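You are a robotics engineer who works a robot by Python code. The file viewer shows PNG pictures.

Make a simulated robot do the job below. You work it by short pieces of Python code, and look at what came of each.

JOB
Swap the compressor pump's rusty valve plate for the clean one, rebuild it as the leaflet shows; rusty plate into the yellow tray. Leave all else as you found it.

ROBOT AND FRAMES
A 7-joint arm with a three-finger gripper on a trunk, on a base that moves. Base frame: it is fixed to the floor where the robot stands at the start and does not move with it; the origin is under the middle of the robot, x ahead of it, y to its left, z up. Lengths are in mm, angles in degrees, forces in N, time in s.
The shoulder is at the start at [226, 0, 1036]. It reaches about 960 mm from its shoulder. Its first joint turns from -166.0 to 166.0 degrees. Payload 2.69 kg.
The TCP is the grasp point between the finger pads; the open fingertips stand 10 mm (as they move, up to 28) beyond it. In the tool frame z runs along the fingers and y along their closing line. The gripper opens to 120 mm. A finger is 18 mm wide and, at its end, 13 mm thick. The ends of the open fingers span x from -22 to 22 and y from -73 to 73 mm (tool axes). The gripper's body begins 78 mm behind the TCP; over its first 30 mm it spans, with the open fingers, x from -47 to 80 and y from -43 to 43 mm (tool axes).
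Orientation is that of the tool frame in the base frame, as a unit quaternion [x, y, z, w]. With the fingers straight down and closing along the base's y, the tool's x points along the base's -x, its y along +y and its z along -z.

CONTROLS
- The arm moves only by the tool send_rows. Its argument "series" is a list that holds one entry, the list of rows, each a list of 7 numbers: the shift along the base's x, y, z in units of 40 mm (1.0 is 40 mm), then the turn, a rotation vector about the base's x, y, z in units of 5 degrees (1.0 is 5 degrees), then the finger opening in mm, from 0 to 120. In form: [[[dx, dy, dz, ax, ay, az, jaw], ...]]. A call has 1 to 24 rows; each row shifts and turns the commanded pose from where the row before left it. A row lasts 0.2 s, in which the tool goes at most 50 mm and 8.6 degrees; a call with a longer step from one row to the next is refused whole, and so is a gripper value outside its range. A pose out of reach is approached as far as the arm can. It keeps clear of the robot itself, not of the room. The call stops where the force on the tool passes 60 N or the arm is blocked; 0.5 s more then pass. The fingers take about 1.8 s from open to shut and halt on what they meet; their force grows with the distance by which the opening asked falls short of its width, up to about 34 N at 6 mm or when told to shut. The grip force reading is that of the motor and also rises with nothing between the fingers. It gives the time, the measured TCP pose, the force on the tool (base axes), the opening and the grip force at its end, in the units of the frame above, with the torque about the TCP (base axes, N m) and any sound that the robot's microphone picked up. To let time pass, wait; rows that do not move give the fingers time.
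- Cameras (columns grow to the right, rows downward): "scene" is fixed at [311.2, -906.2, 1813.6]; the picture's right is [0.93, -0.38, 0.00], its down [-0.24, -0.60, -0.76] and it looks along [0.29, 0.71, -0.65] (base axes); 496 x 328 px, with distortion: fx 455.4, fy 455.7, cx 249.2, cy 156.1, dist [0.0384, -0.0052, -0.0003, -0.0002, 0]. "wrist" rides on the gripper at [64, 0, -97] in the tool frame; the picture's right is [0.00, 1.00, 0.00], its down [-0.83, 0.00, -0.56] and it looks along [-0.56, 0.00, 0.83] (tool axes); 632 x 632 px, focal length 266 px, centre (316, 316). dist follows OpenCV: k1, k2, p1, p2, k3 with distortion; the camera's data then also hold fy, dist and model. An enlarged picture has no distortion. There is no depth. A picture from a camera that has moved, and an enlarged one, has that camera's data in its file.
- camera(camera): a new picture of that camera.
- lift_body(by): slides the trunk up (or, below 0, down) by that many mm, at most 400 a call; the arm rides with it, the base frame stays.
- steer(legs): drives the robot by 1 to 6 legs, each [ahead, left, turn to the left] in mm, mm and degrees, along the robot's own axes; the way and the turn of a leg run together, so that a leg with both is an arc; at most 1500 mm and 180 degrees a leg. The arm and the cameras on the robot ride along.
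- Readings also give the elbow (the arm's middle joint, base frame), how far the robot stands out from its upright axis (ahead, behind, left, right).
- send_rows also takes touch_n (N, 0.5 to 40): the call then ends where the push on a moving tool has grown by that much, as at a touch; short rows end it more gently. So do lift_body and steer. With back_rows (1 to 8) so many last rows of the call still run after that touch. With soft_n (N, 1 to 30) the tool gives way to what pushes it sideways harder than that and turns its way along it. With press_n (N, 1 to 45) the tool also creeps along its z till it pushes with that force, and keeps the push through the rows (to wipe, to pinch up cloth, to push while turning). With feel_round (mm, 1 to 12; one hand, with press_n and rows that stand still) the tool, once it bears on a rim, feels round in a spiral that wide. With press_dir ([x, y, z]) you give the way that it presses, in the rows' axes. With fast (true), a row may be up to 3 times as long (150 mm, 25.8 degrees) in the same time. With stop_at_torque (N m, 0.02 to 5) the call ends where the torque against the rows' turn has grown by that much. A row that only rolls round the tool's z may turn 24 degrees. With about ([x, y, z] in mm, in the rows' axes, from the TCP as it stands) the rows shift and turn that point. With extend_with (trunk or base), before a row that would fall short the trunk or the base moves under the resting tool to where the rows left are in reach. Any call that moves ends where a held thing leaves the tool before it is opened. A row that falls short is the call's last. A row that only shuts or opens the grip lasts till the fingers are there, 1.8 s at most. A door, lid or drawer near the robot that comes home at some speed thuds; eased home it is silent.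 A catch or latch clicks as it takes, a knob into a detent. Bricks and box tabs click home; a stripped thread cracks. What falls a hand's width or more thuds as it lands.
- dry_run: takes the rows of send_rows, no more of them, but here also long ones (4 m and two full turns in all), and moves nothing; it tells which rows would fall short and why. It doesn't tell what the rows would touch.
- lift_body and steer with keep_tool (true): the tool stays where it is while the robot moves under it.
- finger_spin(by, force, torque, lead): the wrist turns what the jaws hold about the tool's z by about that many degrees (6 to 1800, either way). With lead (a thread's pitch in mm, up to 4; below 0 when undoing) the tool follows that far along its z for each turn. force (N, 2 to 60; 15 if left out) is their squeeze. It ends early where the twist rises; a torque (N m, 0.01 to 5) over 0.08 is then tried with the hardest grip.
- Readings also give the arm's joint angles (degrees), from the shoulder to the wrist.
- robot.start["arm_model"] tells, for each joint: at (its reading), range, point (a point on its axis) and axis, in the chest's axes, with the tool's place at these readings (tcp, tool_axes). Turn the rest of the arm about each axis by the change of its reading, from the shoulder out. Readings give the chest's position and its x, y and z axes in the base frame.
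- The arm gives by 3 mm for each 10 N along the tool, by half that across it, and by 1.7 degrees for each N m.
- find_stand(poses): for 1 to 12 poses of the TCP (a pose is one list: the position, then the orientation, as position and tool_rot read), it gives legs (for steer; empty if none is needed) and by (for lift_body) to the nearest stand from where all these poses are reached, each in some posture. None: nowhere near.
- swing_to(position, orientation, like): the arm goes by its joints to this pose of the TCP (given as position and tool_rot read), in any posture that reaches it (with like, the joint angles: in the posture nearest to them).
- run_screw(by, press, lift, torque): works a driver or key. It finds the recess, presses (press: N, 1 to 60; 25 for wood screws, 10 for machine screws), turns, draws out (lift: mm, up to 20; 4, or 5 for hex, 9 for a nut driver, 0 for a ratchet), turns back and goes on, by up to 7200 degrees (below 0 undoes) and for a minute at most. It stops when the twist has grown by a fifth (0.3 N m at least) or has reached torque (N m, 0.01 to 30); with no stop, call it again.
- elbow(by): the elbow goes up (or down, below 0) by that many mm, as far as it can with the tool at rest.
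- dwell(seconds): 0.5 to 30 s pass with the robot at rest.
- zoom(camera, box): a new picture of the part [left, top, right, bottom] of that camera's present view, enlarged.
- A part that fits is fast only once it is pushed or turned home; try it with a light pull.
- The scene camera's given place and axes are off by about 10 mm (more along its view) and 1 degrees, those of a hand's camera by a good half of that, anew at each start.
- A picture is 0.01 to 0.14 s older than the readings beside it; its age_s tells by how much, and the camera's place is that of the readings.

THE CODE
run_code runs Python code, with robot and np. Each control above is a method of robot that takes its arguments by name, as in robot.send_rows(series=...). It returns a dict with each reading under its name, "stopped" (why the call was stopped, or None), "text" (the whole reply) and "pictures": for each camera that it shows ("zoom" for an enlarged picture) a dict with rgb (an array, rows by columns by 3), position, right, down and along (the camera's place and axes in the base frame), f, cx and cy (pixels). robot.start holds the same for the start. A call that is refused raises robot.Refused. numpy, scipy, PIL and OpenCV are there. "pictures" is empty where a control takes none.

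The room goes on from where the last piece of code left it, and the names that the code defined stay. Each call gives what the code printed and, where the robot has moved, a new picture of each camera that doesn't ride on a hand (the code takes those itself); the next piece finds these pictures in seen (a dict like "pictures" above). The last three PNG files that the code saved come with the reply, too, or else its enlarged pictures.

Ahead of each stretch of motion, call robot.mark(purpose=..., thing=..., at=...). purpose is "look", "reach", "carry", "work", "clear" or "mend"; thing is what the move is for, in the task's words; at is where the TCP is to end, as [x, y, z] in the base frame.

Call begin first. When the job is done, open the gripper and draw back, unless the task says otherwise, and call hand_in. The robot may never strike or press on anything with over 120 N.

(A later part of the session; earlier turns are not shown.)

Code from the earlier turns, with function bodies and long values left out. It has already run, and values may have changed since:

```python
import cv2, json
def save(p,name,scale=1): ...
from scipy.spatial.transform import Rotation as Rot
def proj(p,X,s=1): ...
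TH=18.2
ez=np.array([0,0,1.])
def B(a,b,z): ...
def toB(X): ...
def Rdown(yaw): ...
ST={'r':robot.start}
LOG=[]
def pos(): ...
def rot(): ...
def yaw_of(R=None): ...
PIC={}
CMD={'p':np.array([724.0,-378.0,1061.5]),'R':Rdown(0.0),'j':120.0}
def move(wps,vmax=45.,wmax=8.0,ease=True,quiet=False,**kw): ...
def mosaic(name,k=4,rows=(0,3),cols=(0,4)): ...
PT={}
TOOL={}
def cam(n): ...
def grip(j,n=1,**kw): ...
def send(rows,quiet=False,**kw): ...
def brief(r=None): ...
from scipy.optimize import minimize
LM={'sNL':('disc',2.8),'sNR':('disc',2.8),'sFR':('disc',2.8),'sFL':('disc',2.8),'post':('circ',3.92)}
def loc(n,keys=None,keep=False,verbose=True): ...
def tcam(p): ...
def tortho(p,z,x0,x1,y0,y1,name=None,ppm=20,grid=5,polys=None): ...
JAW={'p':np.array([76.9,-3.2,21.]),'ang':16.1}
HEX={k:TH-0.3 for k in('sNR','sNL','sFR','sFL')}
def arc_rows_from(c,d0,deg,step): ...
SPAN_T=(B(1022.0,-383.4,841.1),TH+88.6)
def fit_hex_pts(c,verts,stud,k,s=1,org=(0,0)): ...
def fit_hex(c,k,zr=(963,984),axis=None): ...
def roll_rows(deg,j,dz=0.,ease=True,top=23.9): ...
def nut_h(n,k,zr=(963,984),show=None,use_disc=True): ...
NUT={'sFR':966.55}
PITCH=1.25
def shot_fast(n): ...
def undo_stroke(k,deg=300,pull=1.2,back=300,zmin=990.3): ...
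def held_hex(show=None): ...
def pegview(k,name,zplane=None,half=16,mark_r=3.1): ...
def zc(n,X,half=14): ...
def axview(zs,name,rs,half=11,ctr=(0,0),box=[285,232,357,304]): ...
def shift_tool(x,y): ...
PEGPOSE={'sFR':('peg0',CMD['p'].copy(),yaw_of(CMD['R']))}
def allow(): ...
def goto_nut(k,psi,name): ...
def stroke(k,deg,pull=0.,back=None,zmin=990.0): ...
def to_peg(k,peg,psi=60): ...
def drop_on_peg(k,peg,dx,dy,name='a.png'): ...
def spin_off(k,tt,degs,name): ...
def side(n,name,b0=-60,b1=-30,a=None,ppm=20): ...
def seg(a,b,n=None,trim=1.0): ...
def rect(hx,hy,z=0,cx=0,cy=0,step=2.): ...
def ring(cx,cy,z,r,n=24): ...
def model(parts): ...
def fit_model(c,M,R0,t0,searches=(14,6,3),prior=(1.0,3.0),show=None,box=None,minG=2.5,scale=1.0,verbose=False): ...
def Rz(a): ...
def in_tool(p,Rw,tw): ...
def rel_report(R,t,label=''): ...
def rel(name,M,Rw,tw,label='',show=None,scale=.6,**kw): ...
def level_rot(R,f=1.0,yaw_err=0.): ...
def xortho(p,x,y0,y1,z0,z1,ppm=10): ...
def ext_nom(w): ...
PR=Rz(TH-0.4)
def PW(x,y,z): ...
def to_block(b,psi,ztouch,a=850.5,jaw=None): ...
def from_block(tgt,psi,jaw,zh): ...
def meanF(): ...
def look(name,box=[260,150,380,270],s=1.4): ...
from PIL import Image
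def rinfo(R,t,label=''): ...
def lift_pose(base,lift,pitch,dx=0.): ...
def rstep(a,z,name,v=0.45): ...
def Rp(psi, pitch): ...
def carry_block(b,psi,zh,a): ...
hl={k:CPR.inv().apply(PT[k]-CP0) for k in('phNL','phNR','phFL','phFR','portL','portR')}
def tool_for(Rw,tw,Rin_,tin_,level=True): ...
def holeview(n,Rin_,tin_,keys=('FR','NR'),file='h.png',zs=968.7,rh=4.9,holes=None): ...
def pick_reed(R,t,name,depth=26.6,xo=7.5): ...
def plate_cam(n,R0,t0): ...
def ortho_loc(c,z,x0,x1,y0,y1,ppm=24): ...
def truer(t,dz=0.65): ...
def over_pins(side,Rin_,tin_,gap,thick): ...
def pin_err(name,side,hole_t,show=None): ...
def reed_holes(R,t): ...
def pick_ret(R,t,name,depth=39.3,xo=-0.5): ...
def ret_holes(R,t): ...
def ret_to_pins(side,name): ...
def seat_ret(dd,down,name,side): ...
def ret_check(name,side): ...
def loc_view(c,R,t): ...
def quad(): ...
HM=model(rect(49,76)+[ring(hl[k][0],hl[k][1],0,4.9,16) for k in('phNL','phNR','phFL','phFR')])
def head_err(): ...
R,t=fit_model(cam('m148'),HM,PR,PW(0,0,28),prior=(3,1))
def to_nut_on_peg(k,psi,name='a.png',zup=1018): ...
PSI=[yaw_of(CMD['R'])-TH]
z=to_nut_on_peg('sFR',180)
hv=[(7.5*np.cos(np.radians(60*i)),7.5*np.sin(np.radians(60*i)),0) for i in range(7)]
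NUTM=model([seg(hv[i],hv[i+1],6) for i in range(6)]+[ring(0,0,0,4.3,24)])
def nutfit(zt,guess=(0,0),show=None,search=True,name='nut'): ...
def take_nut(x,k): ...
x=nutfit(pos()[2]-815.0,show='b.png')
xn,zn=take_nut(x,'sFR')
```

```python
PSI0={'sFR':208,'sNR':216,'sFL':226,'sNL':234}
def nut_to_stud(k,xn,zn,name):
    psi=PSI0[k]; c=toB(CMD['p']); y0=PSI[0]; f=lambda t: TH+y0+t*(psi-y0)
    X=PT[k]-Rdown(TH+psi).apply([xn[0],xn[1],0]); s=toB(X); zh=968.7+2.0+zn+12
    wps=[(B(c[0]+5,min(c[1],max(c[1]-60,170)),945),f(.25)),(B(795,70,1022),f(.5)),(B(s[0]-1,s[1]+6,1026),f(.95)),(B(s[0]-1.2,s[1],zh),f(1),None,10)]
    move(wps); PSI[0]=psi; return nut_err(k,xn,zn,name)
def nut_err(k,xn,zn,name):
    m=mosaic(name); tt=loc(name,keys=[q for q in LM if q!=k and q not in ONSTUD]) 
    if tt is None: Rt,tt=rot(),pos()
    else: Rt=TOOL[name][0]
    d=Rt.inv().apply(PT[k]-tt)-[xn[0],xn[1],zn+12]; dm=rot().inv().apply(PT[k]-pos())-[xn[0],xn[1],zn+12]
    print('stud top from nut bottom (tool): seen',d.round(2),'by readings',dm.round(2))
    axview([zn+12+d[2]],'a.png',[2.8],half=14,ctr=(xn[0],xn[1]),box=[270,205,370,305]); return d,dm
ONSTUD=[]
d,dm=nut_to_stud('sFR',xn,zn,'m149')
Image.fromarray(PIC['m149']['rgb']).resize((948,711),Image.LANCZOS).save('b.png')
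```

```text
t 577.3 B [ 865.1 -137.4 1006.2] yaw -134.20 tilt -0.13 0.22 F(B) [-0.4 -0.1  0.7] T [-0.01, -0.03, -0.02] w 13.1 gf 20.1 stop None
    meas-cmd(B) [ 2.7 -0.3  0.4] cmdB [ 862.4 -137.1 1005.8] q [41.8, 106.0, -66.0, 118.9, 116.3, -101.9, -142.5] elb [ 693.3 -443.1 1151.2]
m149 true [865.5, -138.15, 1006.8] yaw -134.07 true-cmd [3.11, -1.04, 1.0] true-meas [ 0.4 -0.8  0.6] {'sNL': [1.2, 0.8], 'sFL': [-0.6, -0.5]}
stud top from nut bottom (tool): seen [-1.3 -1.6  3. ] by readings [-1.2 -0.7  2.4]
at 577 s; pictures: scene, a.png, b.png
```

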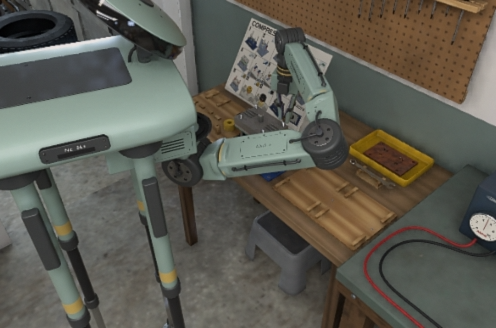

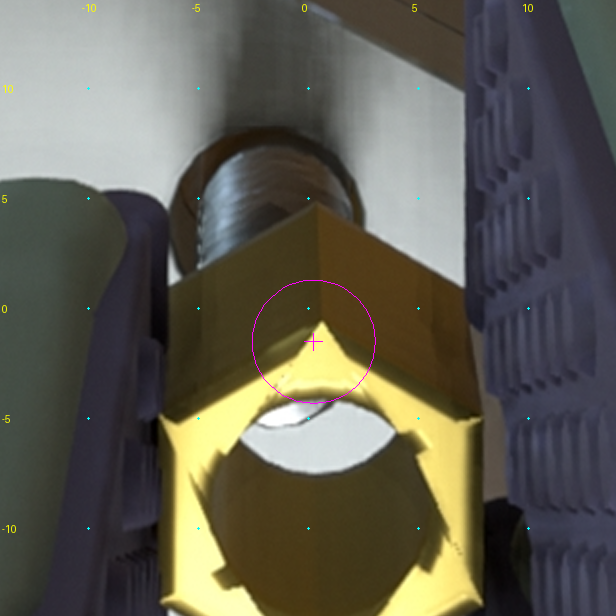

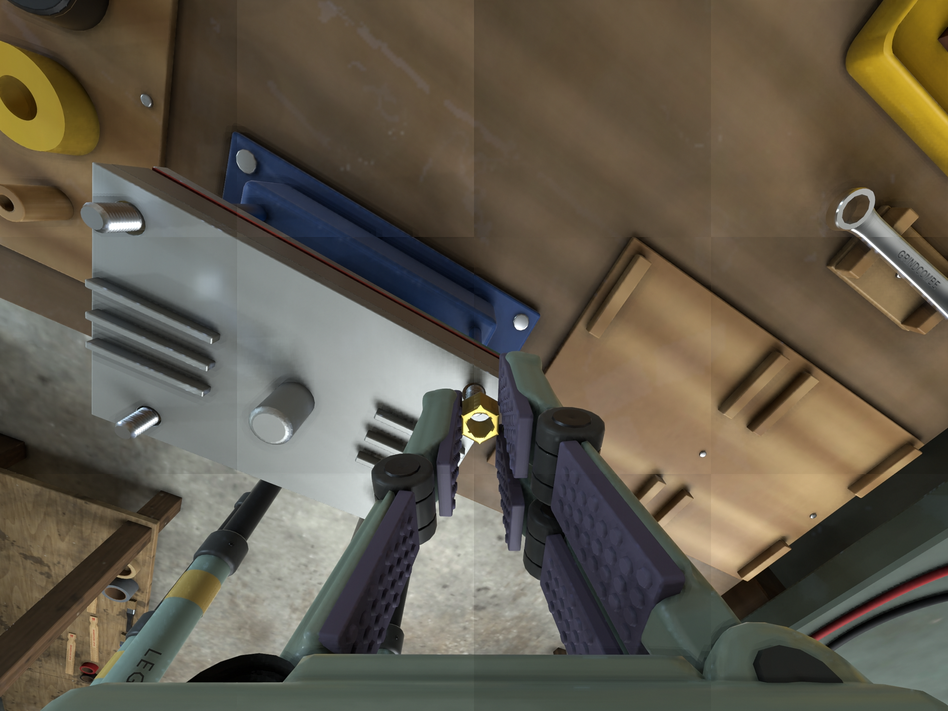

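```python
def nut_down(d,zn):
    p=shift_tool(0.8*d[0],0.8*d[1]); p[2]-=max(d[2]-1.5,0.3); p2=p.copy(); p2[2]=969.8+zn-4
    r=move([(p,None,None,1.5),(p2,None,None,2.6)],ease=False,touch_n=3); print('nut top about',pos()[2]-zn)
    return r
r=nut_down(d,zn)
x=nutfit(zn,xn[:2],show='b.png')
d,dm=nut_err('sFR',xn,zn,'m150')
```

```text
t 578.9 B [ 865.  -137.5 1002.3] yaw -134.20 tilt -0.13 0.22 F(B) [-0.8 -0.3  0.4] T [0.01, -0.01, -0.02] w 13.1 gf 20.4 stop stopped in row 5: the force on the tool changed by as much as was asked; the commanded pose now lies on the row's line, as far along as the tool got
    meas-cmd(B) [ 4.1 -1.   0. ] cmdB [ 860.9 -136.5 1002.3] q [41.8, 105.5, -66.2, 119.6, 115.9, -101.8, -141.9] elb [ 692.1 -443.  1151.1]
nut top about 979.1999999999999
nut at tool -1.59 0.29 turned 5.0 score 0.84
m150 true [863.56, -137.29, 1002.33] yaw -134.20 true-cmd [2.67, -0.82, 0.03] true-meas [-1.5  0.2  0. ] {'sNL': [0.1, -0.6], 'sFL': [-0.2, 0.4]}
stud top from nut bottom (tool): seen [ 0.1 -0.  -1.5] by readings [-1.1 -0.8 -1.5]
at 579 s; pictures: scene, b.png, a.png
```

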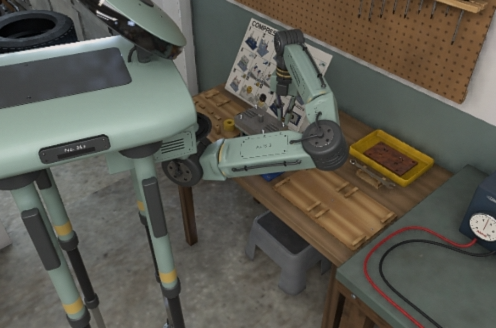

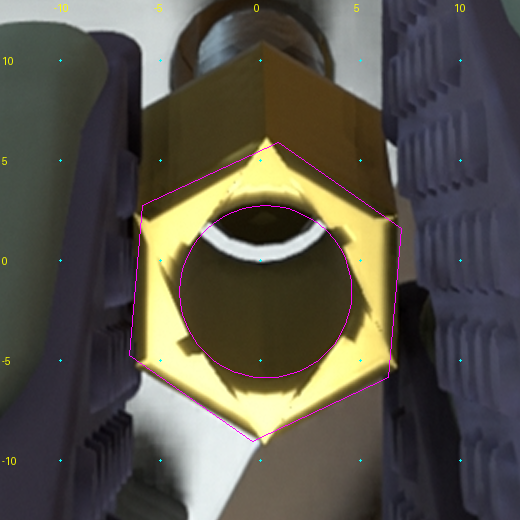

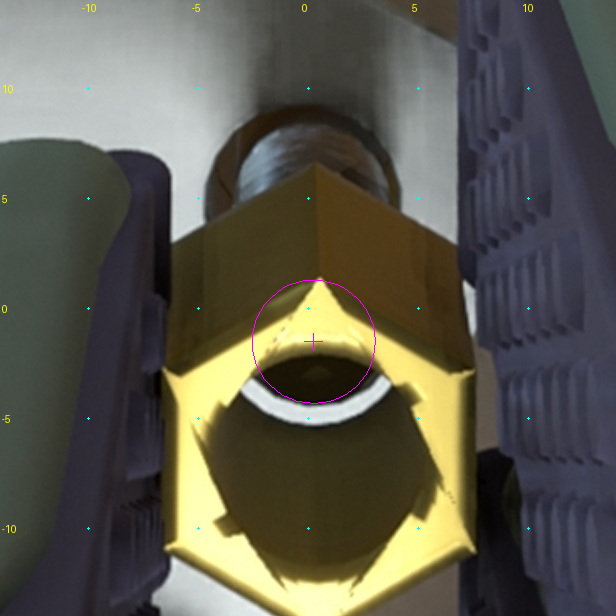

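```python
p=CMD['p'].copy(); p[2]=969.8+zn-4
r=move([(p,None,None,2.2)],ease=False,touch_n=5); print('nut top about',pos()[2]-zn)
x=nutfit(zn,xn[:2],show='b.png')
d,dm=nut_err('sFR',xn,zn,'m151')
```

```text
t 581.0 B [ 863.4 -136.6  991.4] yaw -134.21 tilt -0.25 0.21 F(B) [-0.2 -0.8 -2.6] T [0.0, 0.01, 0.02] w 13.1 gf 19.8 stop stopped in row 7: the force on the tool changed by as much as was asked; the commanded pose now lies on the row's line, as far along as the tool got
    meas-cmd(B) [ 2.5 -0.1  0. ] cmdB [ 860.9 -136.5  991.4] q [41.9, 104.4, -67.1, 120.7, 114.7, -101.2, -141.6] elb [ 691.  -442.6 1141.1]
nut top about 968.3
nut at tool -1.75 0.28 turned 3.8 score 0.92
m151 true [863.27, -137.77, 991.28] yaw -134.18 true-cmd [2.37, -1.31, -0.12] true-meas [-0.2 -1.2 -0.1] {'sNL': [0.4, -0.4], 'sFL': [-0.3, 0.2]}
stud top from nut bottom (tool): seen [  0.6  -0.3 -12.5] by readings [ -0.    0.7 -12.4]
at 581 s; pictures: scene, b.png, a.png
```

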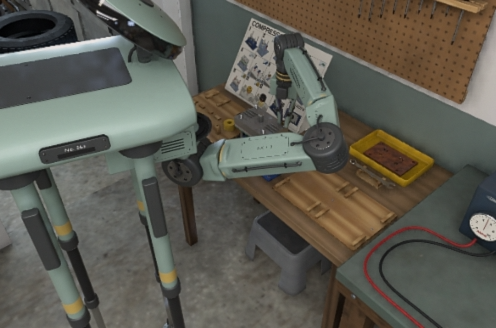

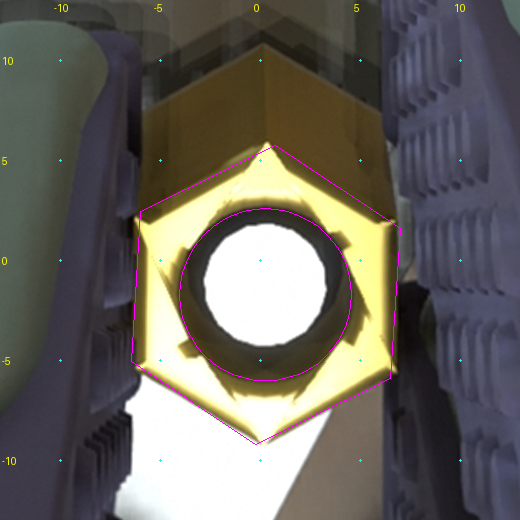

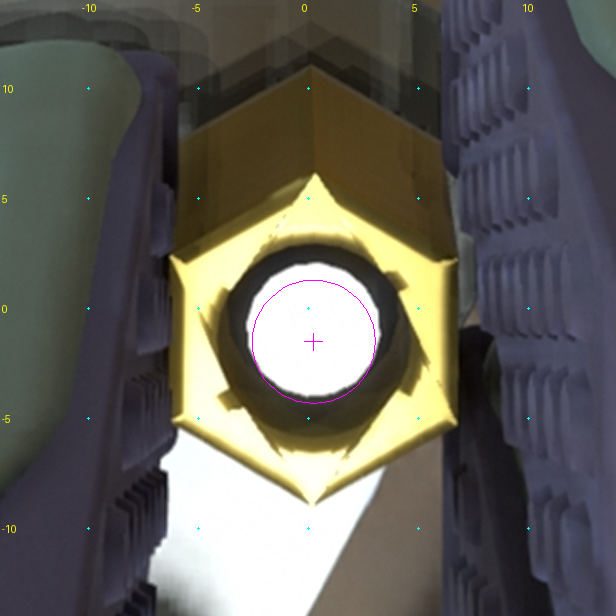

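```python
def roll_about(deg,j,dz,off,shift=(0,0,0),top=23.9):
    """roll rows about the point off (tool x,y), with an extra shift spread over them"""
    rows=roll_rows(deg,j,dz,top=top); v=CMD['R'].apply([off[0],off[1],0]); v[2]=0; a=0; prev=-v
    for row in rows:
        a+=row[5]*5; cur=Rot.from_euler('z',a,degrees=True).apply(-v); w=row[5]*5/deg
        row[0]=float((cur-prev)[0]+w*shift[0])/40; row[1]=float((cur-prev)[1]+w*shift[1])/40; prev=cur
    return rows
def report(k,r):
    mf=[l for l in r['text'].split('\n') if 'heard' in l or 'sound' in l]
    print(k,'top %.2f'%NUT[k],'t',r['time_s'],'w',r['grip_width'],'F',toB(r['wrist_force']),'Tz',r['torque'][2],'m',toB(pos()).round(1),'m-c',toB(pos()-CMD['p']).round(1),'q7',r['joint angles'][6],r['stopped'],mf)
def turn_in(k,off=(0,0),deg=300,tq=0.15):
    y0=yaw_of(CMD['R']); q0=ST['r']['joint angles'][6]
    r=send(roll_about(-deg,8,-PITCH*deg/360,off),quiet=True,stop_at_torque=tq)
    done=deg if not r['stopped'] else r['joint angles'][6]-q0
    PSI[0]-=done; NUT[k]-=PITCH*done/360; TURNED[k]=TURNED.get(k,0)+done; report(k,r); return r
TURNED={}; k='sFR'; NUT[k]=969.5; ONSTUD.append(k)
robot.mark(purpose='work',thing='nut (run it down)',at=(PT[k]*[1,1,0]+990*ez).tolist())
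move([(CMD['p']-0.9*ez,None,None)],ease=False,quiet=True)
try: r=turn_in(k,off=(-1.2,0.25))
except robot.Refused as e: print('refused',e)
m=mosaic('m152'); tt=loc('m152',keys=[q for q in LM if q not in ONSTUD]); print(nut_h('m152',k,(965,973),'a.png'))
```

```text
sFR top 968.46 t 585.0 w 13.1 F [0.4 0.8 3.3] Tz -0.03 m [ 862.9 -137.2  990. ] m-c [ 3.2 -1.1  0.5] q7 154.3 None []
m152 true [862.13, -137.24, 990.98] yaw -74.18 true-cmd [2.38, -1.2, 1.52] true-meas [-0.8 -0.1  1. ] {'sNR': [-0.3, -0.1]}
({'z': np.float64(969.91), 'ang': np.float64(27.3), 'd': [-0.11, 0.23], 'score': np.float64(2.16)}, None)
at 585 s; pictures: scene, a.png
```

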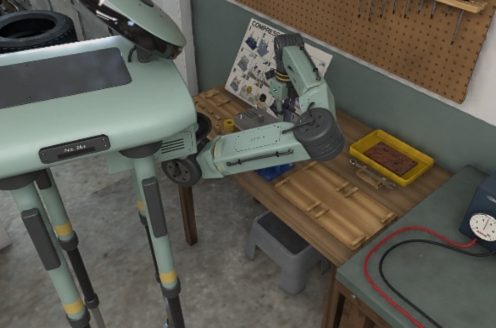

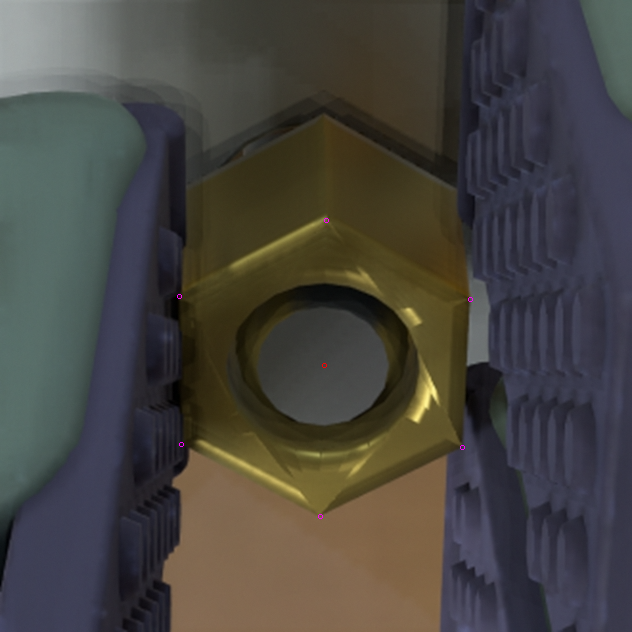

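```python
def wind_back(k,off=(0,0),deg=300,ztrue=990.6):
    sh=CMD['R'].apply([off[0],off[1],0]); dz=ztrue-pos()[2]
    rows=[[0,0,0,0,0,0,20.]]+roll_about(deg,20,dz,(0,0),sh)+[[0,0,0,0,0,0,8.]]
    r=send(rows,quiet=True); PSI[0]+=deg
    if r['stopped'] or not(11.5<r['grip_width']<14.2) or np.linalg.norm(r['wrist_force'])>8: brief(); return False
    return True
def run_down(k,off,n=5):
    for i in range(n):
        left=(NUT[k]-964.6)/PITCH*360
        back=int(np.clip(np.ceil((left+75)/60)*60,120,300))
        back=min(back,int((ST['r']['joint angles'][6]+152)//60*60))
        if not wind_back(k,off if i==0 else (0,0),back): return None
        r=turn_in(k,deg=back)
        if r['stopped'] or not(11.5<r['grip_width']<14.2) or np.linalg.norm(r['wrist_force'])>9: return r
    return r
NUT[k]=968.7
r=run_down(k,(-1.2,0.25),4); print(r and r['text'], TURNED)
m=mosaic('m153'); tt=loc('m153',keys=[q for q in LM]); print(nut_h('m153',k,(962,970),'a.png'))
```

```text
sFR top 967.66 t 593.0 w 12.2 F [-0.1  1.1 -0.6] Tz -0.03 m [ 861.8 -137.3  987.7] m-c [ 1.9 -0.1 -1.3] q7 154.7 None []
sFR top 966.62 t 601.0 w 13.3 F [-1.  -0.2  2. ] Tz 0.02 m [ 861.7 -139.1  989.3] m-c [ 1.7 -1.8 -1.6] q7 154.6 None []
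sFR top 965.58 t 608.8 w 12.1 F [-0.1  0.7 -0.2] Tz 0.01 m [ 862.7 -138.8  991.7] m-c [ 2.8 -1.5  0.6] q7 154.9 None []
sFR top 964.53 t 616.5 w 12.1 F [-0.8 -0.2  0.7] Tz 0.02 m [ 862.7 -137.9  987.8] m-c [ 2.7 -0.7 -1.2] q7 155.2 None []
time_s: 616.5
position: [862.6, 138.4, 987.8]
tool_rot: [0.605, 0.796, -0.003, 0.002]
wrist_force: [-0.7, -0.4, 0.7]
torque: [-0.02, -0.02, 0.02]
grip_width: 12.1
grip_force: 20.6
joint angles: [44.9, 112.0, -71.0, 121.1, 118.5, -94.1, 155.2]
elbow: [775.0, -210.2, 1182.5]
joints allow a turn about the tool's z of: [20.0, -330.0]
trunk travel left (down, up): [-616.0, -2.0]
robot x, y, heading: [293.1, -0.9, 0.3]
stands out: [618.0, 306.0, 306.0, 306.0]
chest position: [417.5, 0.7, 1036.7]
chest axes: [[1.0, 0.0001, 0.0], [-0.0001, 1.0, 0.0], [0.0, 0.0, 1.0]] {'sFR': 1500}
m153 true [861.87, -138.18, 988.33] yaw -74.49 true-cmd [1.91, -0.92, -0.66] true-meas [-0.8 -0.2  0.5] {'sNR': [-0.3, 0.1]}
({'z': np.float64(965.53), 'ang': np.float64(29.6), 'd': [0.21, -0.03], 'score': np.float64(1.96)}, None)
at 616 s; pictures: scene, a.png
```

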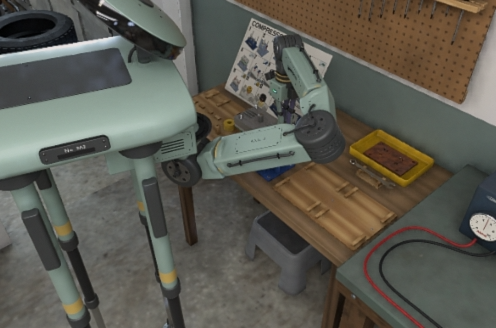

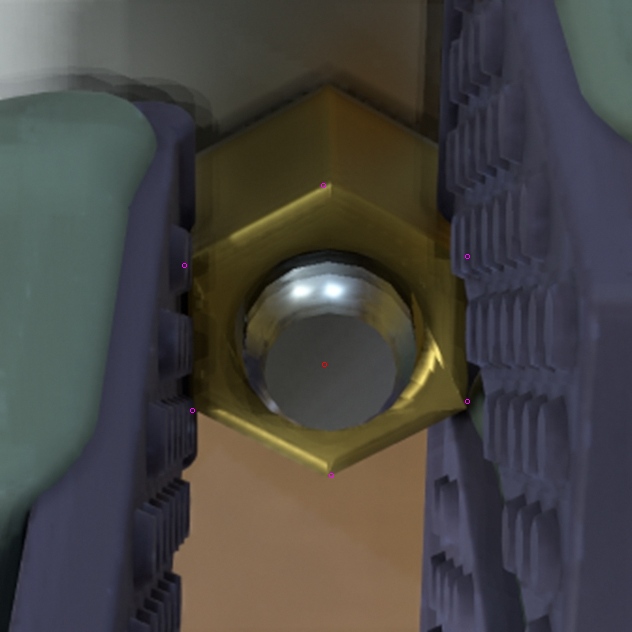

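```python
def wind_back(k,off=(0,0),deg=300,zc_=990.7):
    sh=CMD['R'].apply([off[0],off[1],0]); dz=zc_-CMD['p'][2]
    rows=[[0,0,0,0,0,0,20.]]+roll_about(deg,20,dz,(0,0),sh)+[[0,0,0,0,0,0,8.]]
    r=send(rows,quiet=True); PSI[0]+=deg
    if r['stopped'] or not(11.5<r['grip_width']<14.2) or np.linalg.norm(r['wrist_force'])>8: brief(); return False
    return True
def turn_in(k,off=(0,0),deg=300,tq=0.15,top=23.9):
    q0=ST['r']['joint angles'][6]
    r=send(roll_about(-deg,8,-PITCH*deg/360,off,top=top),quiet=True,stop_at_torque=tq)
    done=deg if not r['stopped'] else r['joint angles'][6]-q0
    PSI[0]-=done; NUT[k]-=PITCH*done/360; TURNED[k]=TURNED.get(k,0)+done; report(k,r); return r
if wind_back(k,deg=180): r=turn_in(k,deg=180,top=12)
print(TURNED, PSI, yaw_of(CMD['R'])-TH, yaw_of(rot())-TH)
m=mosaic('m154'); tt=loc('m154',keys=[q for q in LM]); print(nut_h('m154',k,(962,970),'a.png'))
```

```text
sFR top 963.91 t 624.1 w 12.1 F [-0.9 -0.4 -4.3] Tz -0.01 m [ 862.7 -137.9  989.5] m-c [ 2.7 -0.7 -0.6] q7 153.9 None []
{'sFR': 1680} [-92] -92.00000000000003 -92.35229572898001
m154 true [861.88, -138.0, 989.24] yaw -74.16 true-cmd [1.92, -0.74, -0.83] true-meas [-0.8 -0.1 -0.3] {'sNR': [-0.1, -0.1]}
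({'z': np.float64(965.28), 'ang': np.float64(28.2), 'd': [0.23, 0.27], 'score': np.float64(2.15)}, None)
at 624 s; pictures: scene, a.png
```

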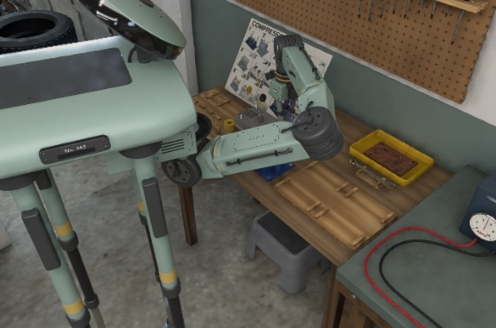

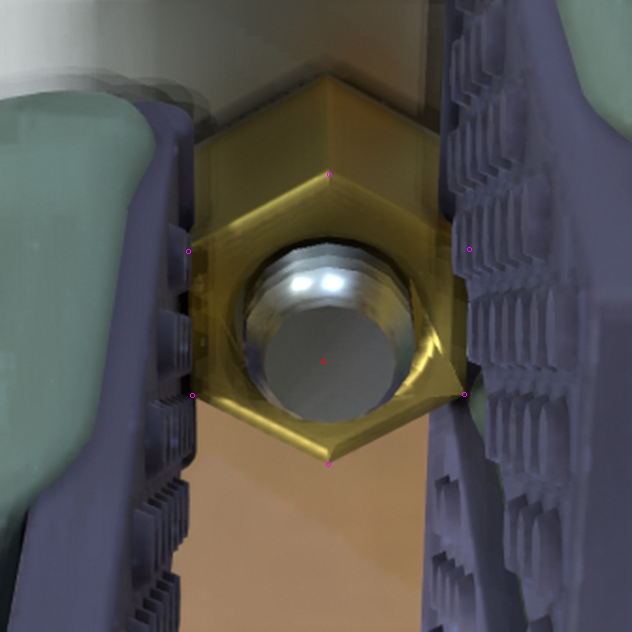

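```python
if wind_back(k,deg=240,zc_=990.5): r=turn_in(k,deg=240,top=14)
print(TURNED, PSI, yaw_of(CMD['R'])-TH, yaw_of(rot())-TH)
m=mosaic('m155'); tt=loc('m155',keys=[q for q in LM]); print(nut_h('m155',k,(962,970),'a.png'))
```

```text
sFR top 963.08 t 635.0 w 12.1 F [-1.2 -0.4  0.2] Tz 0.14 m [ 862.9 -137.7  988.8] m-c [ 2.9 -0.4 -0.9] q7 154.0 None []
{'sFR': 1920} [-92] -91.99999999999997 -91.77949934279542
m155 true [861.69, -137.98, 989.18] yaw -73.59 true-cmd [1.73, -0.73, -0.48] true-meas [-1.2 -0.3  0.4] {'sNR': [-0.2, -0.0]}
({'z': np.float64(964.25), 'ang': np.float64(30.8), 'd': [-0.08, 0.33], 'score': np.float64(2.08)}, None)
at 635 s; pictures: scene, a.png
```

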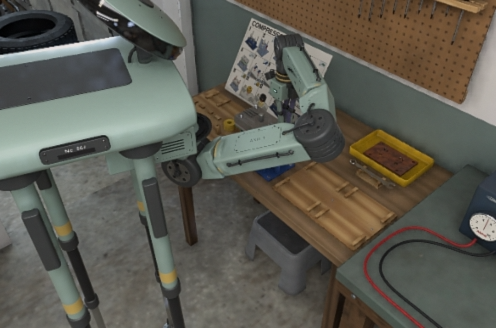

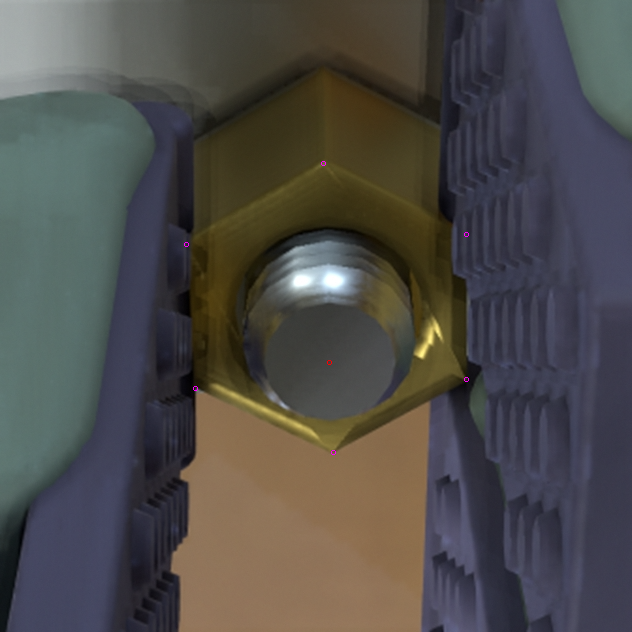

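```python
HEX['sFR']=30.8
robot.mark(purpose='clear',thing='nut',at=(CMD['p']+30*ez).tolist())
grip(22,quiet=True)
k='sNR'; z=to_nut_on_peg(k,60,'b.png')
x=nutfit(pos()[2]-815.0,show='b.png')
```

```text
t 640.5 B [785.6 253.7 848.8] yaw 77.98 tilt 0.00 0.00 F(B) [-0.3 -0.3  0.7] T [0.02, 0.0, -0.02] w 21.6 gf 0.0 stop None
    meas-cmd(B) [4.3 0.6 0.8] cmdB [781.4 253.1 848. ] q [-22.1, 95.4, -87.6, 101.6, 95.7, -91.3, 45.9] elb [ 844.8 -102.2 1071.2]
nut at tool 1.15 1.02 turned 4.2 score 0.89
at 640 s; pictures: scene, b.png
```

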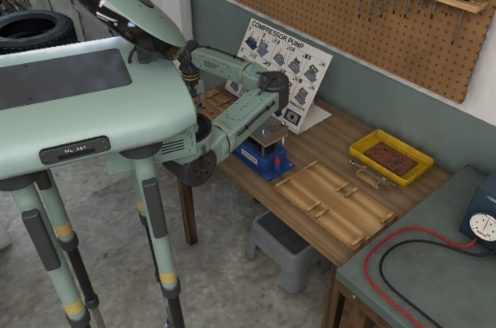

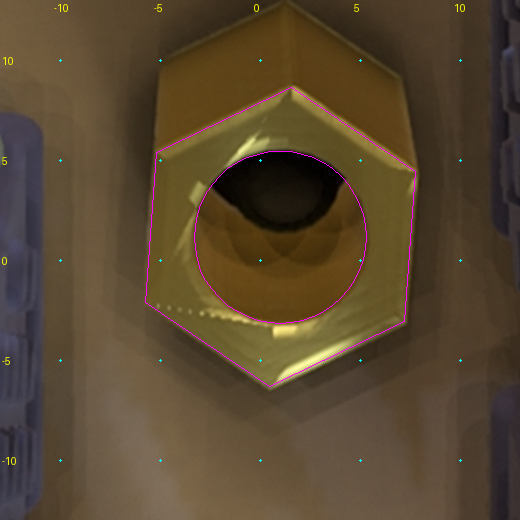

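```python
def psi_sync():
    y=yaw_of(CMD['R'])-TH; PSI[0]=y+360*round((PSI[0]-y)/360); return PSI[0]
xn,zn=take_nut(x,k); psi_sync(); print(zn,PSI)
Image.open('a.png').save('c.png')
if 11.5<ST['r']['grip_width']<14.2:
    d,dm=nut_to_stud(k,xn,zn,'m156')
```

```text
t 642.6 B [782.8 252.  835. ] yaw 73.65 tilt 0.00 0.00 F(B) [ 0.2  0.6 -0.3] T [-0.02, -0.02, 0.01] w 12.0 gf 17.9 stop None
    ['mean force: [-0.18, -0.04, 0.1]']
t 643.8 B [781.8 250.1 857.6] yaw 73.65 tilt 0.00 0.00 F(B) [-0.4  0.1  0.4] T [-0.01, -0.01, 0.0] w 12.0 gf 18.1 stop None
held at tool -0.11 0.62 turned 1.0 score 0.78
20.0 [np.float64(55.819521013899276)]
t 648.9 B [ 786.9 -127.2 1002.4] yaw -126.15 tilt -0.11 -0.02 F(B) [ 0.4 -0.1 -0.5] T [0.0, 0.04, 0.0] w 12.0 gf 17.2 stop None
    meas-cmd(B) [ 2.  -1.3 -0.3] cmdB [ 784.9 -125.9 1002.7] q [46.2, 105.8, -59.5, 131.8, 122.6, -100.6, -140.8] elb [ 667.5 -459.7 1151.6]
m156 true [786.85, -126.58, 1002.57] yaw -126.17 true-cmd [1.97, -0.63, -0.13] true-meas [-0.1  0.7  0.2] {'sNL': [-0.2, -0.1]}
stud top from nut bottom (tool): seen [-0.2 -0.9  1.9] by readings [ 0.1 -1.5  1.7]
at 649 s; pictures: scene, c.png, a.png
```

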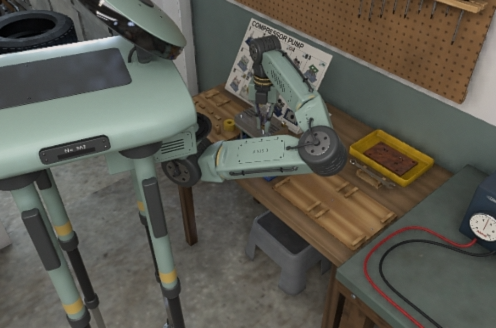

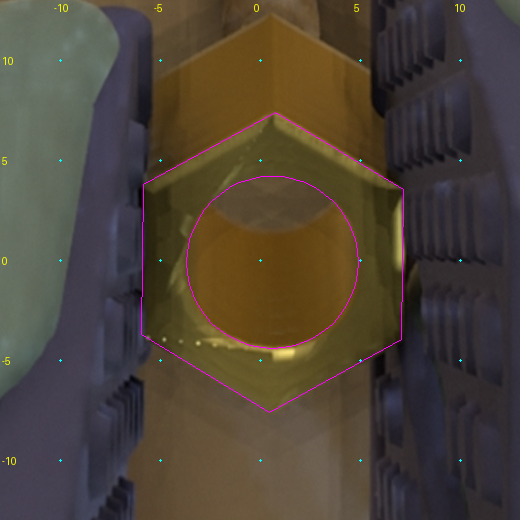

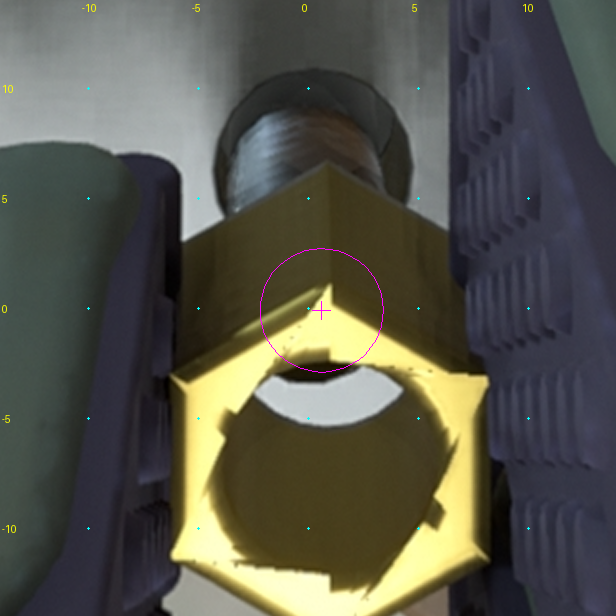

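```python
def nut_down(d,zn):
    p=shift_tool(0.8*d[0],0.8*d[1]); p[2]-=max(d[2]-1.2,0.3); p2=p.copy(); p2[2]=970.3+zn-4.5-(pos()[2]-CMD['p'][2])*0.5
    r=move([(p,None,None,1.5),(p2,None,None,2.6)],ease=False,touch_n=5); print('nut top about',pos()[2]-zn)
    return r
r=nut_down(d,zn)
x=nutfit(zn,xn[:2],show='b.png')
```

```text
t 650.9 B [ 787.2 -124.7  990.6] yaw -126.25 tilt -0.11 -0.02 F(B) [-1.  -0.5 -3. ] T [0.0, -0.01, 0.03] w 12.0 gf 18.1 stop stopped in row 7: the force on the tool changed by as much as was asked; the commanded pose now lies on the row's line, as far along as the tool got
    meas-cmd(B) [2.9 0.7 0. ] cmdB [ 784.3 -125.5  990.6] q [46.1, 104.6, -60.9, 133.2, 120.9, -99.9, -140.1] elb [ 669.3 -456.6 1143.3]
nut top about 970.6
nut at tool -0.17 0.78 turned 1.0 score 0.92
at 651 s; pictures: scene, b.png
```

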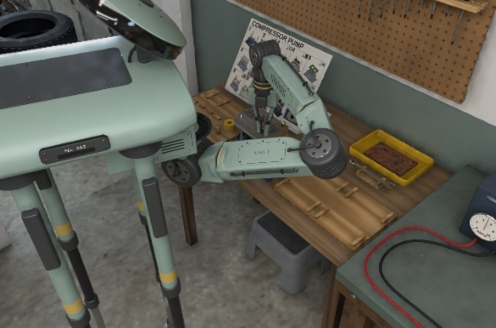

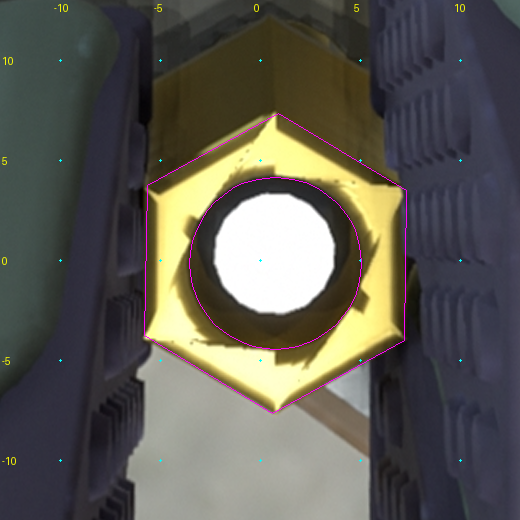

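```python
def run_nut(k,xn,name):
    NUT[k]=970.9; ONSTUD.append(k); TURNED[k]=0
    robot.mark(purpose='work',thing='nut (run it down)',at=(PT[k]*[1,1,0]+990*ez).tolist())
    F=np.array(ST['r']['wrist_force']); move([(CMD['p']+[F[0]*.3,F[1]*.3,-0.7],None,None)],ease=False,quiet=True)
    r=turn_in(k,off=xn[:2]); off=xn[:2]
    for i in range(7):
        if r['stopped'] or r['torque'][2]>0.1 or not(11.5<r['grip_width']<14.2) or np.linalg.norm(r['wrist_force'])>9: break
        deg=300 if TURNED[k]<1750 else 240
        if not wind_back(k,(off[0],off[1]-0.6) if i==0 else (0,0),deg,zc_=991.0-max(0,min(1.5,np.mean([l[1][2] for l in LOG[-4:]])))): break
        r=turn_in(k,deg=deg,top=23.9 if TURNED[k]<1750 else 15)
    psi_sync(); print(TURNED,PSI,yaw_of(rot())-TH)
    m=mosaic(name); tt=loc(name); h=nut_h(name,k,(962,970),'a.png'); print(h); return r
r=run_nut(k,x,'m157')
```

```text
sNR top 969.86 t 654.7 w 12.0 F [ 0.3  0.  -2.3] Tz 0.0 m [ 785.9 -126.3  989.2] m-c [ 2.3 -0.   0.3] q7 155.3 None []
sNR top 968.82 t 662.3 w 13.3 F [ 1.8 -2.2  3. ] Tz 0.01 m [ 786.2 -127.1  990.2] m-c [ 2.5 -0.7  0.4] q7 153.9 None []
sNR top 967.78 t 671.1 w 12.9 F [-0.2 -0.8  1.5] Tz 0.01 m [ 786.2 -127.   989.2] m-c [ 2.4 -0.6  0. ] q7 153.7 None []
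sNR top 967.10 t 678.1 w 11.8 F [ 2.5 -0.4  0.3] Tz -0.07 m [ 786.8 -127.1  988. ] m-c [0. 0. 0.] q7 53.9 stopped in row 10: the torque grew by the amount asked; the commanded pose is now the measured one []
{'sFR': 1920, 'sNR': 1093.3} [np.float64(17.546295644849142)] 17.546295644849142
m157 true [786.75, -127.1, 988.63] yaw 35.74 true-cmd [-0.01, -0.01, 0.63] true-meas [-0.  -0.   0.6] {'sNL': [-0.1, 0.0], 'sNR': [-0.1, 0.1], 'post': [0.1, -0.0]}
({'z': np.float64(966.82), 'ang': np.float64(16.6), 'd': [-0.21, -0.14], 'score': np.float64(2.38)}, array([0.2, 0.1, 0. ]))
at 678 s; pictures: scene, a.png
```

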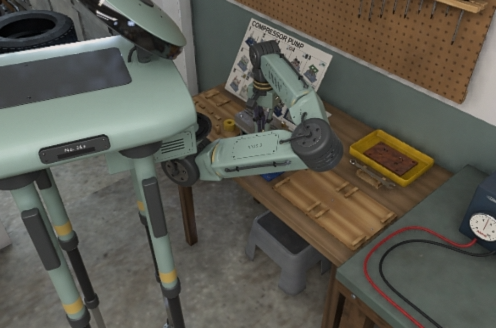

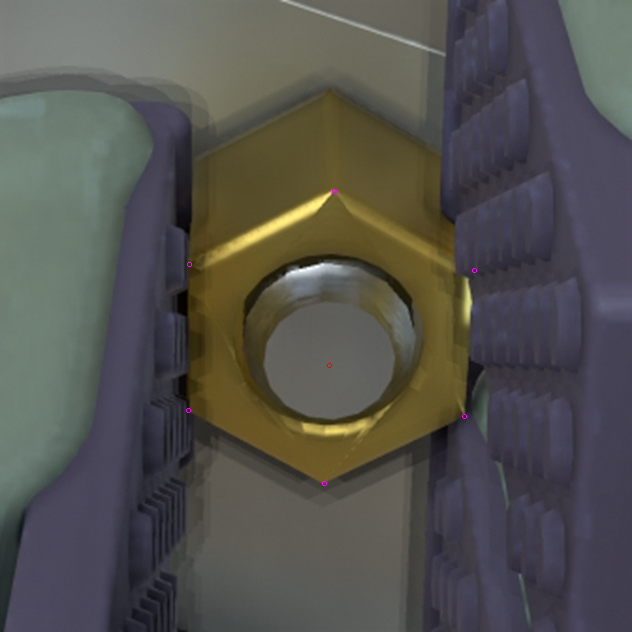

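```python
def wind_back(k,off=(0,0),deg=300,zc_=991.5,F=(0,0)):
    sh=CMD['R'].apply([off[0],off[1],0])+[F[0]*.25,F[1]*.25,0]; dz=zc_-CMD['p'][2]
    rows=[[0,0,0,0,0,0,20.]]+roll_about(deg,20,dz,(0,0),sh)+[[0,0,0,0,0,0,8.]]
    r=send(rows,quiet=True); PSI[0]+=deg
    if r['stopped'] or not(11.5<r['grip_width']<14.2) or np.linalg.norm(r['wrist_force'])>8: brief(); return False
    return True
def turn_in(k,off=(0,0),deg=300,tq=0.15,top=23.9,lead=0.6):
    q0=ST['r']['joint angles'][6]
    r=send(roll_about(-deg,8,-lead*PITCH*deg/360,off,top=top),quiet=True,stop_at_torque=tq)
    done=deg if not r['stopped'] else r['joint angles'][6]-q0
    PSI[0]-=done; NUT[k]-=PITCH*done/360; TURNED[k]=TURNED.get(k,0)+done; report(k,r); return r
def go_on(k,r,off,name,first=None):
    for i in range(7):
        if i and (r['stopped'] or r['torque'][2]>0.1 or not(11.5<r['grip_width']<14.2) or np.linalg.norm(r['wrist_force'])>9): break
        deg=300 if TURNED[k]<1750 else 180
        back=first if (first and i==0) else deg
        if not wind_back(k,off if i==0 else (0,0),back,zc_=max(991.5,NUT[k]+24.5),F=r['wrist_force']): break
        if first and i==0: deg=int(min(300,154-ST['r']['joint angles'][6]))
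        r=turn_in(k,deg=deg,top=23.9 if TURNED[k]<1550 else 17)
    psi_sync(); print(TURNED,PSI,yaw_of(rot())-TH)
    m=mosaic(name); tt=loc(name); h=nut_h(name,k,(962,970),'a.png'); print(h); return r
r=go_on(k,ST['r'],(0,0),'m158',first=180)
```

```text
t 681.5 B [ 786.  -126.6  996.1] yaw -143.89 tilt -0.34 0.00 F(B) [-1.1  1.5  3.1] T [0.03, 0.04, 0.01] w 7.1 gf 0.2 stop None
{'sFR': 1920, 'sNR': 1093.3} [np.float64(197.54629564484915)] -162.09119881496517
m158 true [786.3, -126.43, 995.62] yaw -143.86 true-cmd [-1.09, 0.77, 4.01] true-meas [ 0.3  0.2 -0.5] {'sNL': [-0.0, -0.4], 'sNR': [1.3, 0.4], 'sFR': [-0.9, -0.2]}
({'z': np.float64(966.49), 'ang': np.float64(14.4), 'd': [-0.03, 0.24], 'score': np.float64(1.74)}, array([0. , 0.1, 0. ]))
at 682 s; pictures: scene, a.png
```

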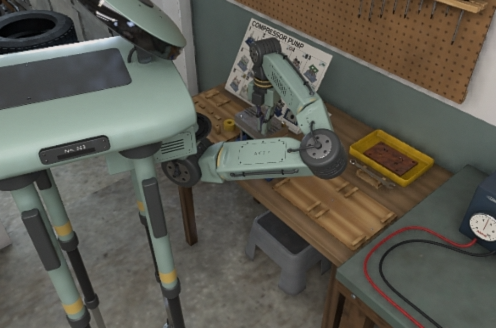

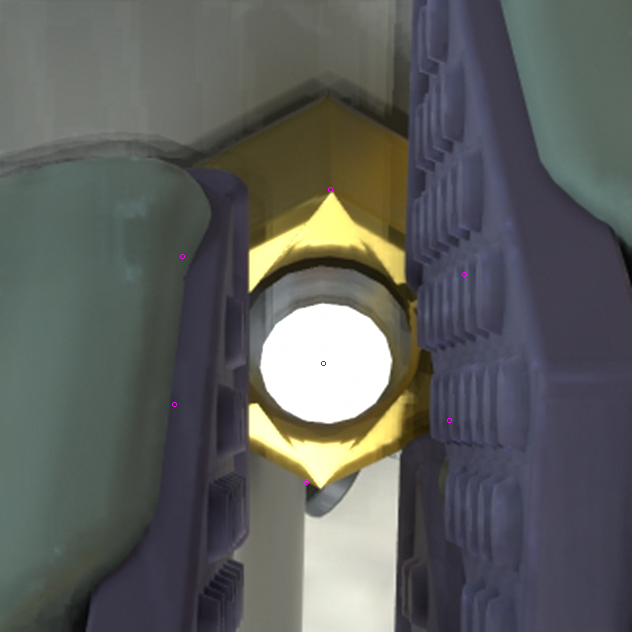

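```python
def settle_z(k,want,tol=0.8):
    for i in range(2):
        e=pos()[2]-want; lat=(PT[k]-pos())*[1,1,0]
        if abs(e)<=tol+0.3*i and np.linalg.norm(lat)<1.8: break
        move([(CMD['p']-0.85*e*ez+lat*0.6*(np.linalg.norm(lat)>1.0),None,None)],ease=False,quiet=True)
def regrip(k):
    settle_z(k,max(990.6,NUT[k]+23.5)); r=grip(8,quiet=True)
    if r['stopped'] or not(11.5<r['grip_width']<14.2) or np.linalg.norm(r['wrist_force'])>8: brief(); return False
    return True
def wind_back(k,off=(0,0),deg=300,F=(0,0)):
    want=max(990.6,NUT[k]+23.5); ez_=np.clip(np.mean([l[1][2] for l in LOG[-3:]]),-1.5,2.5)
    sh=CMD['R'].apply([off[0],off[1],0])+[F[0]*.25,F[1]*.25,0]; dz=want-ez_-CMD['p'][2]
    r=send([[0,0,0,0,0,0,20.]]+roll_about(deg,20,dz,(0,0),sh),quiet=True); PSI[0]+=deg
    if r['stopped']: brief(); return False
    return regrip(k)
def go_on(k,r,off,name):
    for i in range(7):
        if r['stopped'] or r['torque'][2]>0.1 or not(11.5<r['grip_width']<14.2) or np.linalg.norm(r['wrist_force'])>9: break
        deg=300 if TURNED[k]<1750 else 180
        if not wind_back(k,off if i==0 else (0,0),deg,F=r['wrist_force']): break
        r=turn_in(k,deg=deg,top=23.9 if TURNED[k]<1550 else 17)
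    psi_sync(); print(TURNED,PSI,yaw_of(rot())-TH)
    m=mosaic(name); tt=loc(name); h=nut_h(name,k,(962,970),'a.png'); print(h); return r
robot.mark(purpose='mend',thing='nut (regrip)',at=(PT[k]*[1,1,0]+990.6*ez).tolist())
grip(20,quiet=True); brief()
if regrip(k):
    robot.mark(purpose='work',thing='nut (run it down)',at=(PT[k]*[1,1,0]+990*ez).tolist())
    r=turn_in(k,deg=int(154-ST['r']['joint angles'][6]))
    r=go_on(k,r,(0,0),'m159')
```

```text
t 683.4 B [ 786.3 -127.3  998.1] yaw -143.89 tilt -0.34 0.00 F(B) [ 0.6 -0.3 -1. ] T [0.02, -0.01, 0.01] w 20.0 gf 0.1 stop None
    ['mean force: [-0.05, 0.03, 0.08]']
sNR top 967.07 t 687.2 w 12.8 F [-0.2 -0.7  0.3] Tz -0.04 m [ 787.8 -126.1  990.3] m-c [0. 0. 0.] q7 -111.6 stopped in row 3: the torque grew by the amount asked; the commanded pose is now the measured one []
{'sFR': 1920, 'sNR': 1103.8} [np.float64(185.8119969562531)] -174.1880030437469
m159 true [786.66, -126.0, 989.07] yaw -156.05 true-cmd [-1.18, 0.07, -1.23] true-meas [-1.2  0.1 -1.2] {'sNL': [0.4, -0.1], 'sFR': [-0.3, 0.1], 'post': [-0.2, -0.2]}
({'z': np.float64(966.69), 'ang': np.float64(16.0), 'd': [0.21, -0.01], 'score': np.float64(2.2)}, None)
at 687 s; pictures: scene, a.png
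```

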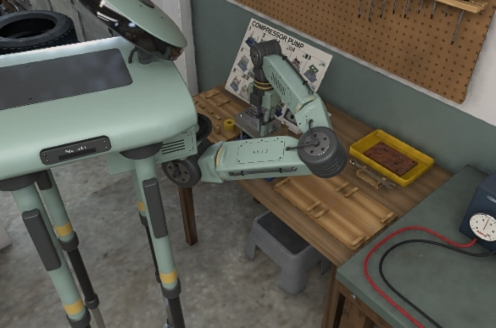

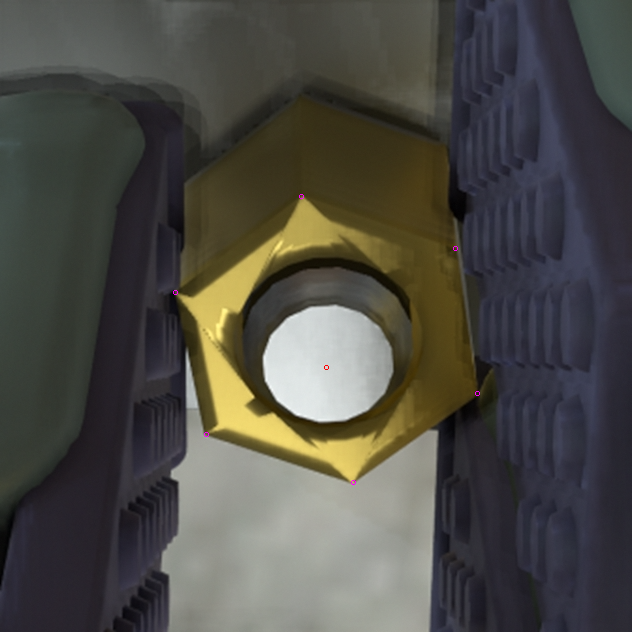

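```python
for n in('m149','m156','m157','m158','m159'):
    R,t=fit_model(cam(n),HM,PR,PW(-0.6,0.5,27.9),searches=(14,6,3),prior=(3,1),verbose=True); rinfo(R,t,n)
    print('   head top at studs',{q:round(float((t+R.apply(hl['ph'+q]))[2]),2) for q in('NL','NR','FL','FR')})
Image.fromarray(PIC['m159']['rgb']).resize((1264,948),Image.LANCZOS).save('a.png')
z=robot.zoom(camera='scene',box=[238,105,290,145])['pictures']['zoom']; save(z,'b.png',2)
print(ST['r']['text'])
```

```text
edges 236 of 314 inl 178 med 0.25
m149 c [824.07, -72.23, 952.37] psi -0.47 pitch(up at rear) 0.11 roll 0.16
   head top at studs {'NL': 952.43, 'NR': 952.1, 'FL': 952.63, 'FR': 952.33}
edges 199 of 314 inl 172 med 0.12
m156 c [825.84, -72.88, 954.22] psi -0.39 pitch(up at rear) -2.20 roll 1.51
   head top at studs {'NL': 957.08, 'NR': 954.2, 'FL': 954.47, 'FR': 951.11}
edges 107 of 314 inl 71 med 0.64
m157 c [827.64, -73.17, 949.43] psi 0.54 pitch(up at rear) 2.38 roll 3.65
   head top at studs {'NL': 951.26, 'NR': 944.37, 'FL': 955.13, 'FR': 946.94}
edges 217 of 314 inl 175 med 0.16
m158 c [825.42, -73.54, 955.12] psi -0.55 pitch(up at rear) -1.90 roll 2.61
   head top at studs {'NL': 958.81, 'NR': 953.87, 'FL': 956.81, 'FR': 950.97}
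edges 251 of 314 inl 213 med 0.26
m159 c [825.45, -73.48, 954.94] psi -0.60 pitch(up at rear) -1.72 roll 2.49
   head top at studs {'NL': 958.4, 'NR': 953.68, 'FL': 956.62, 'FR': 951.05}
time_s: 687.2
position: [787.8, 126.3, 990.3]
tool_rot: [0.978, 0.208, -0.004, -0.003]
wrist_force: [0.0, -0.7, 0.3]
torque: [-0.03, 0.04, -0.04]
grip_width: 12.8
grip_force: 20.8
joint angles: [47.1, 106.2, -61.4, 132.8, 122.0, -98.3, -111.6]
elbow: [772.4, -230.8, 1152.8]
joints allow a turn about the tool's z of: [290.0, -70.0]
trunk travel left (down, up): [-614.0, -1.0]
robot x, y, heading: [293.2, -1.0, 0.3]
stands out: [580.0, 306.0, 306.0, 306.0]
chest position: [417.6, -0.8, 1035.3]
chest axes: [[1.0, -0.0001, -0.0001], [0.0001, 1.0, 0.0001], [0.0001, -0.0001, 1.0]]
stopped in row 3: the torque grew by the amount asked; the commanded pose is now the measured one
at 687 s; pictures: a.png, b.png
```

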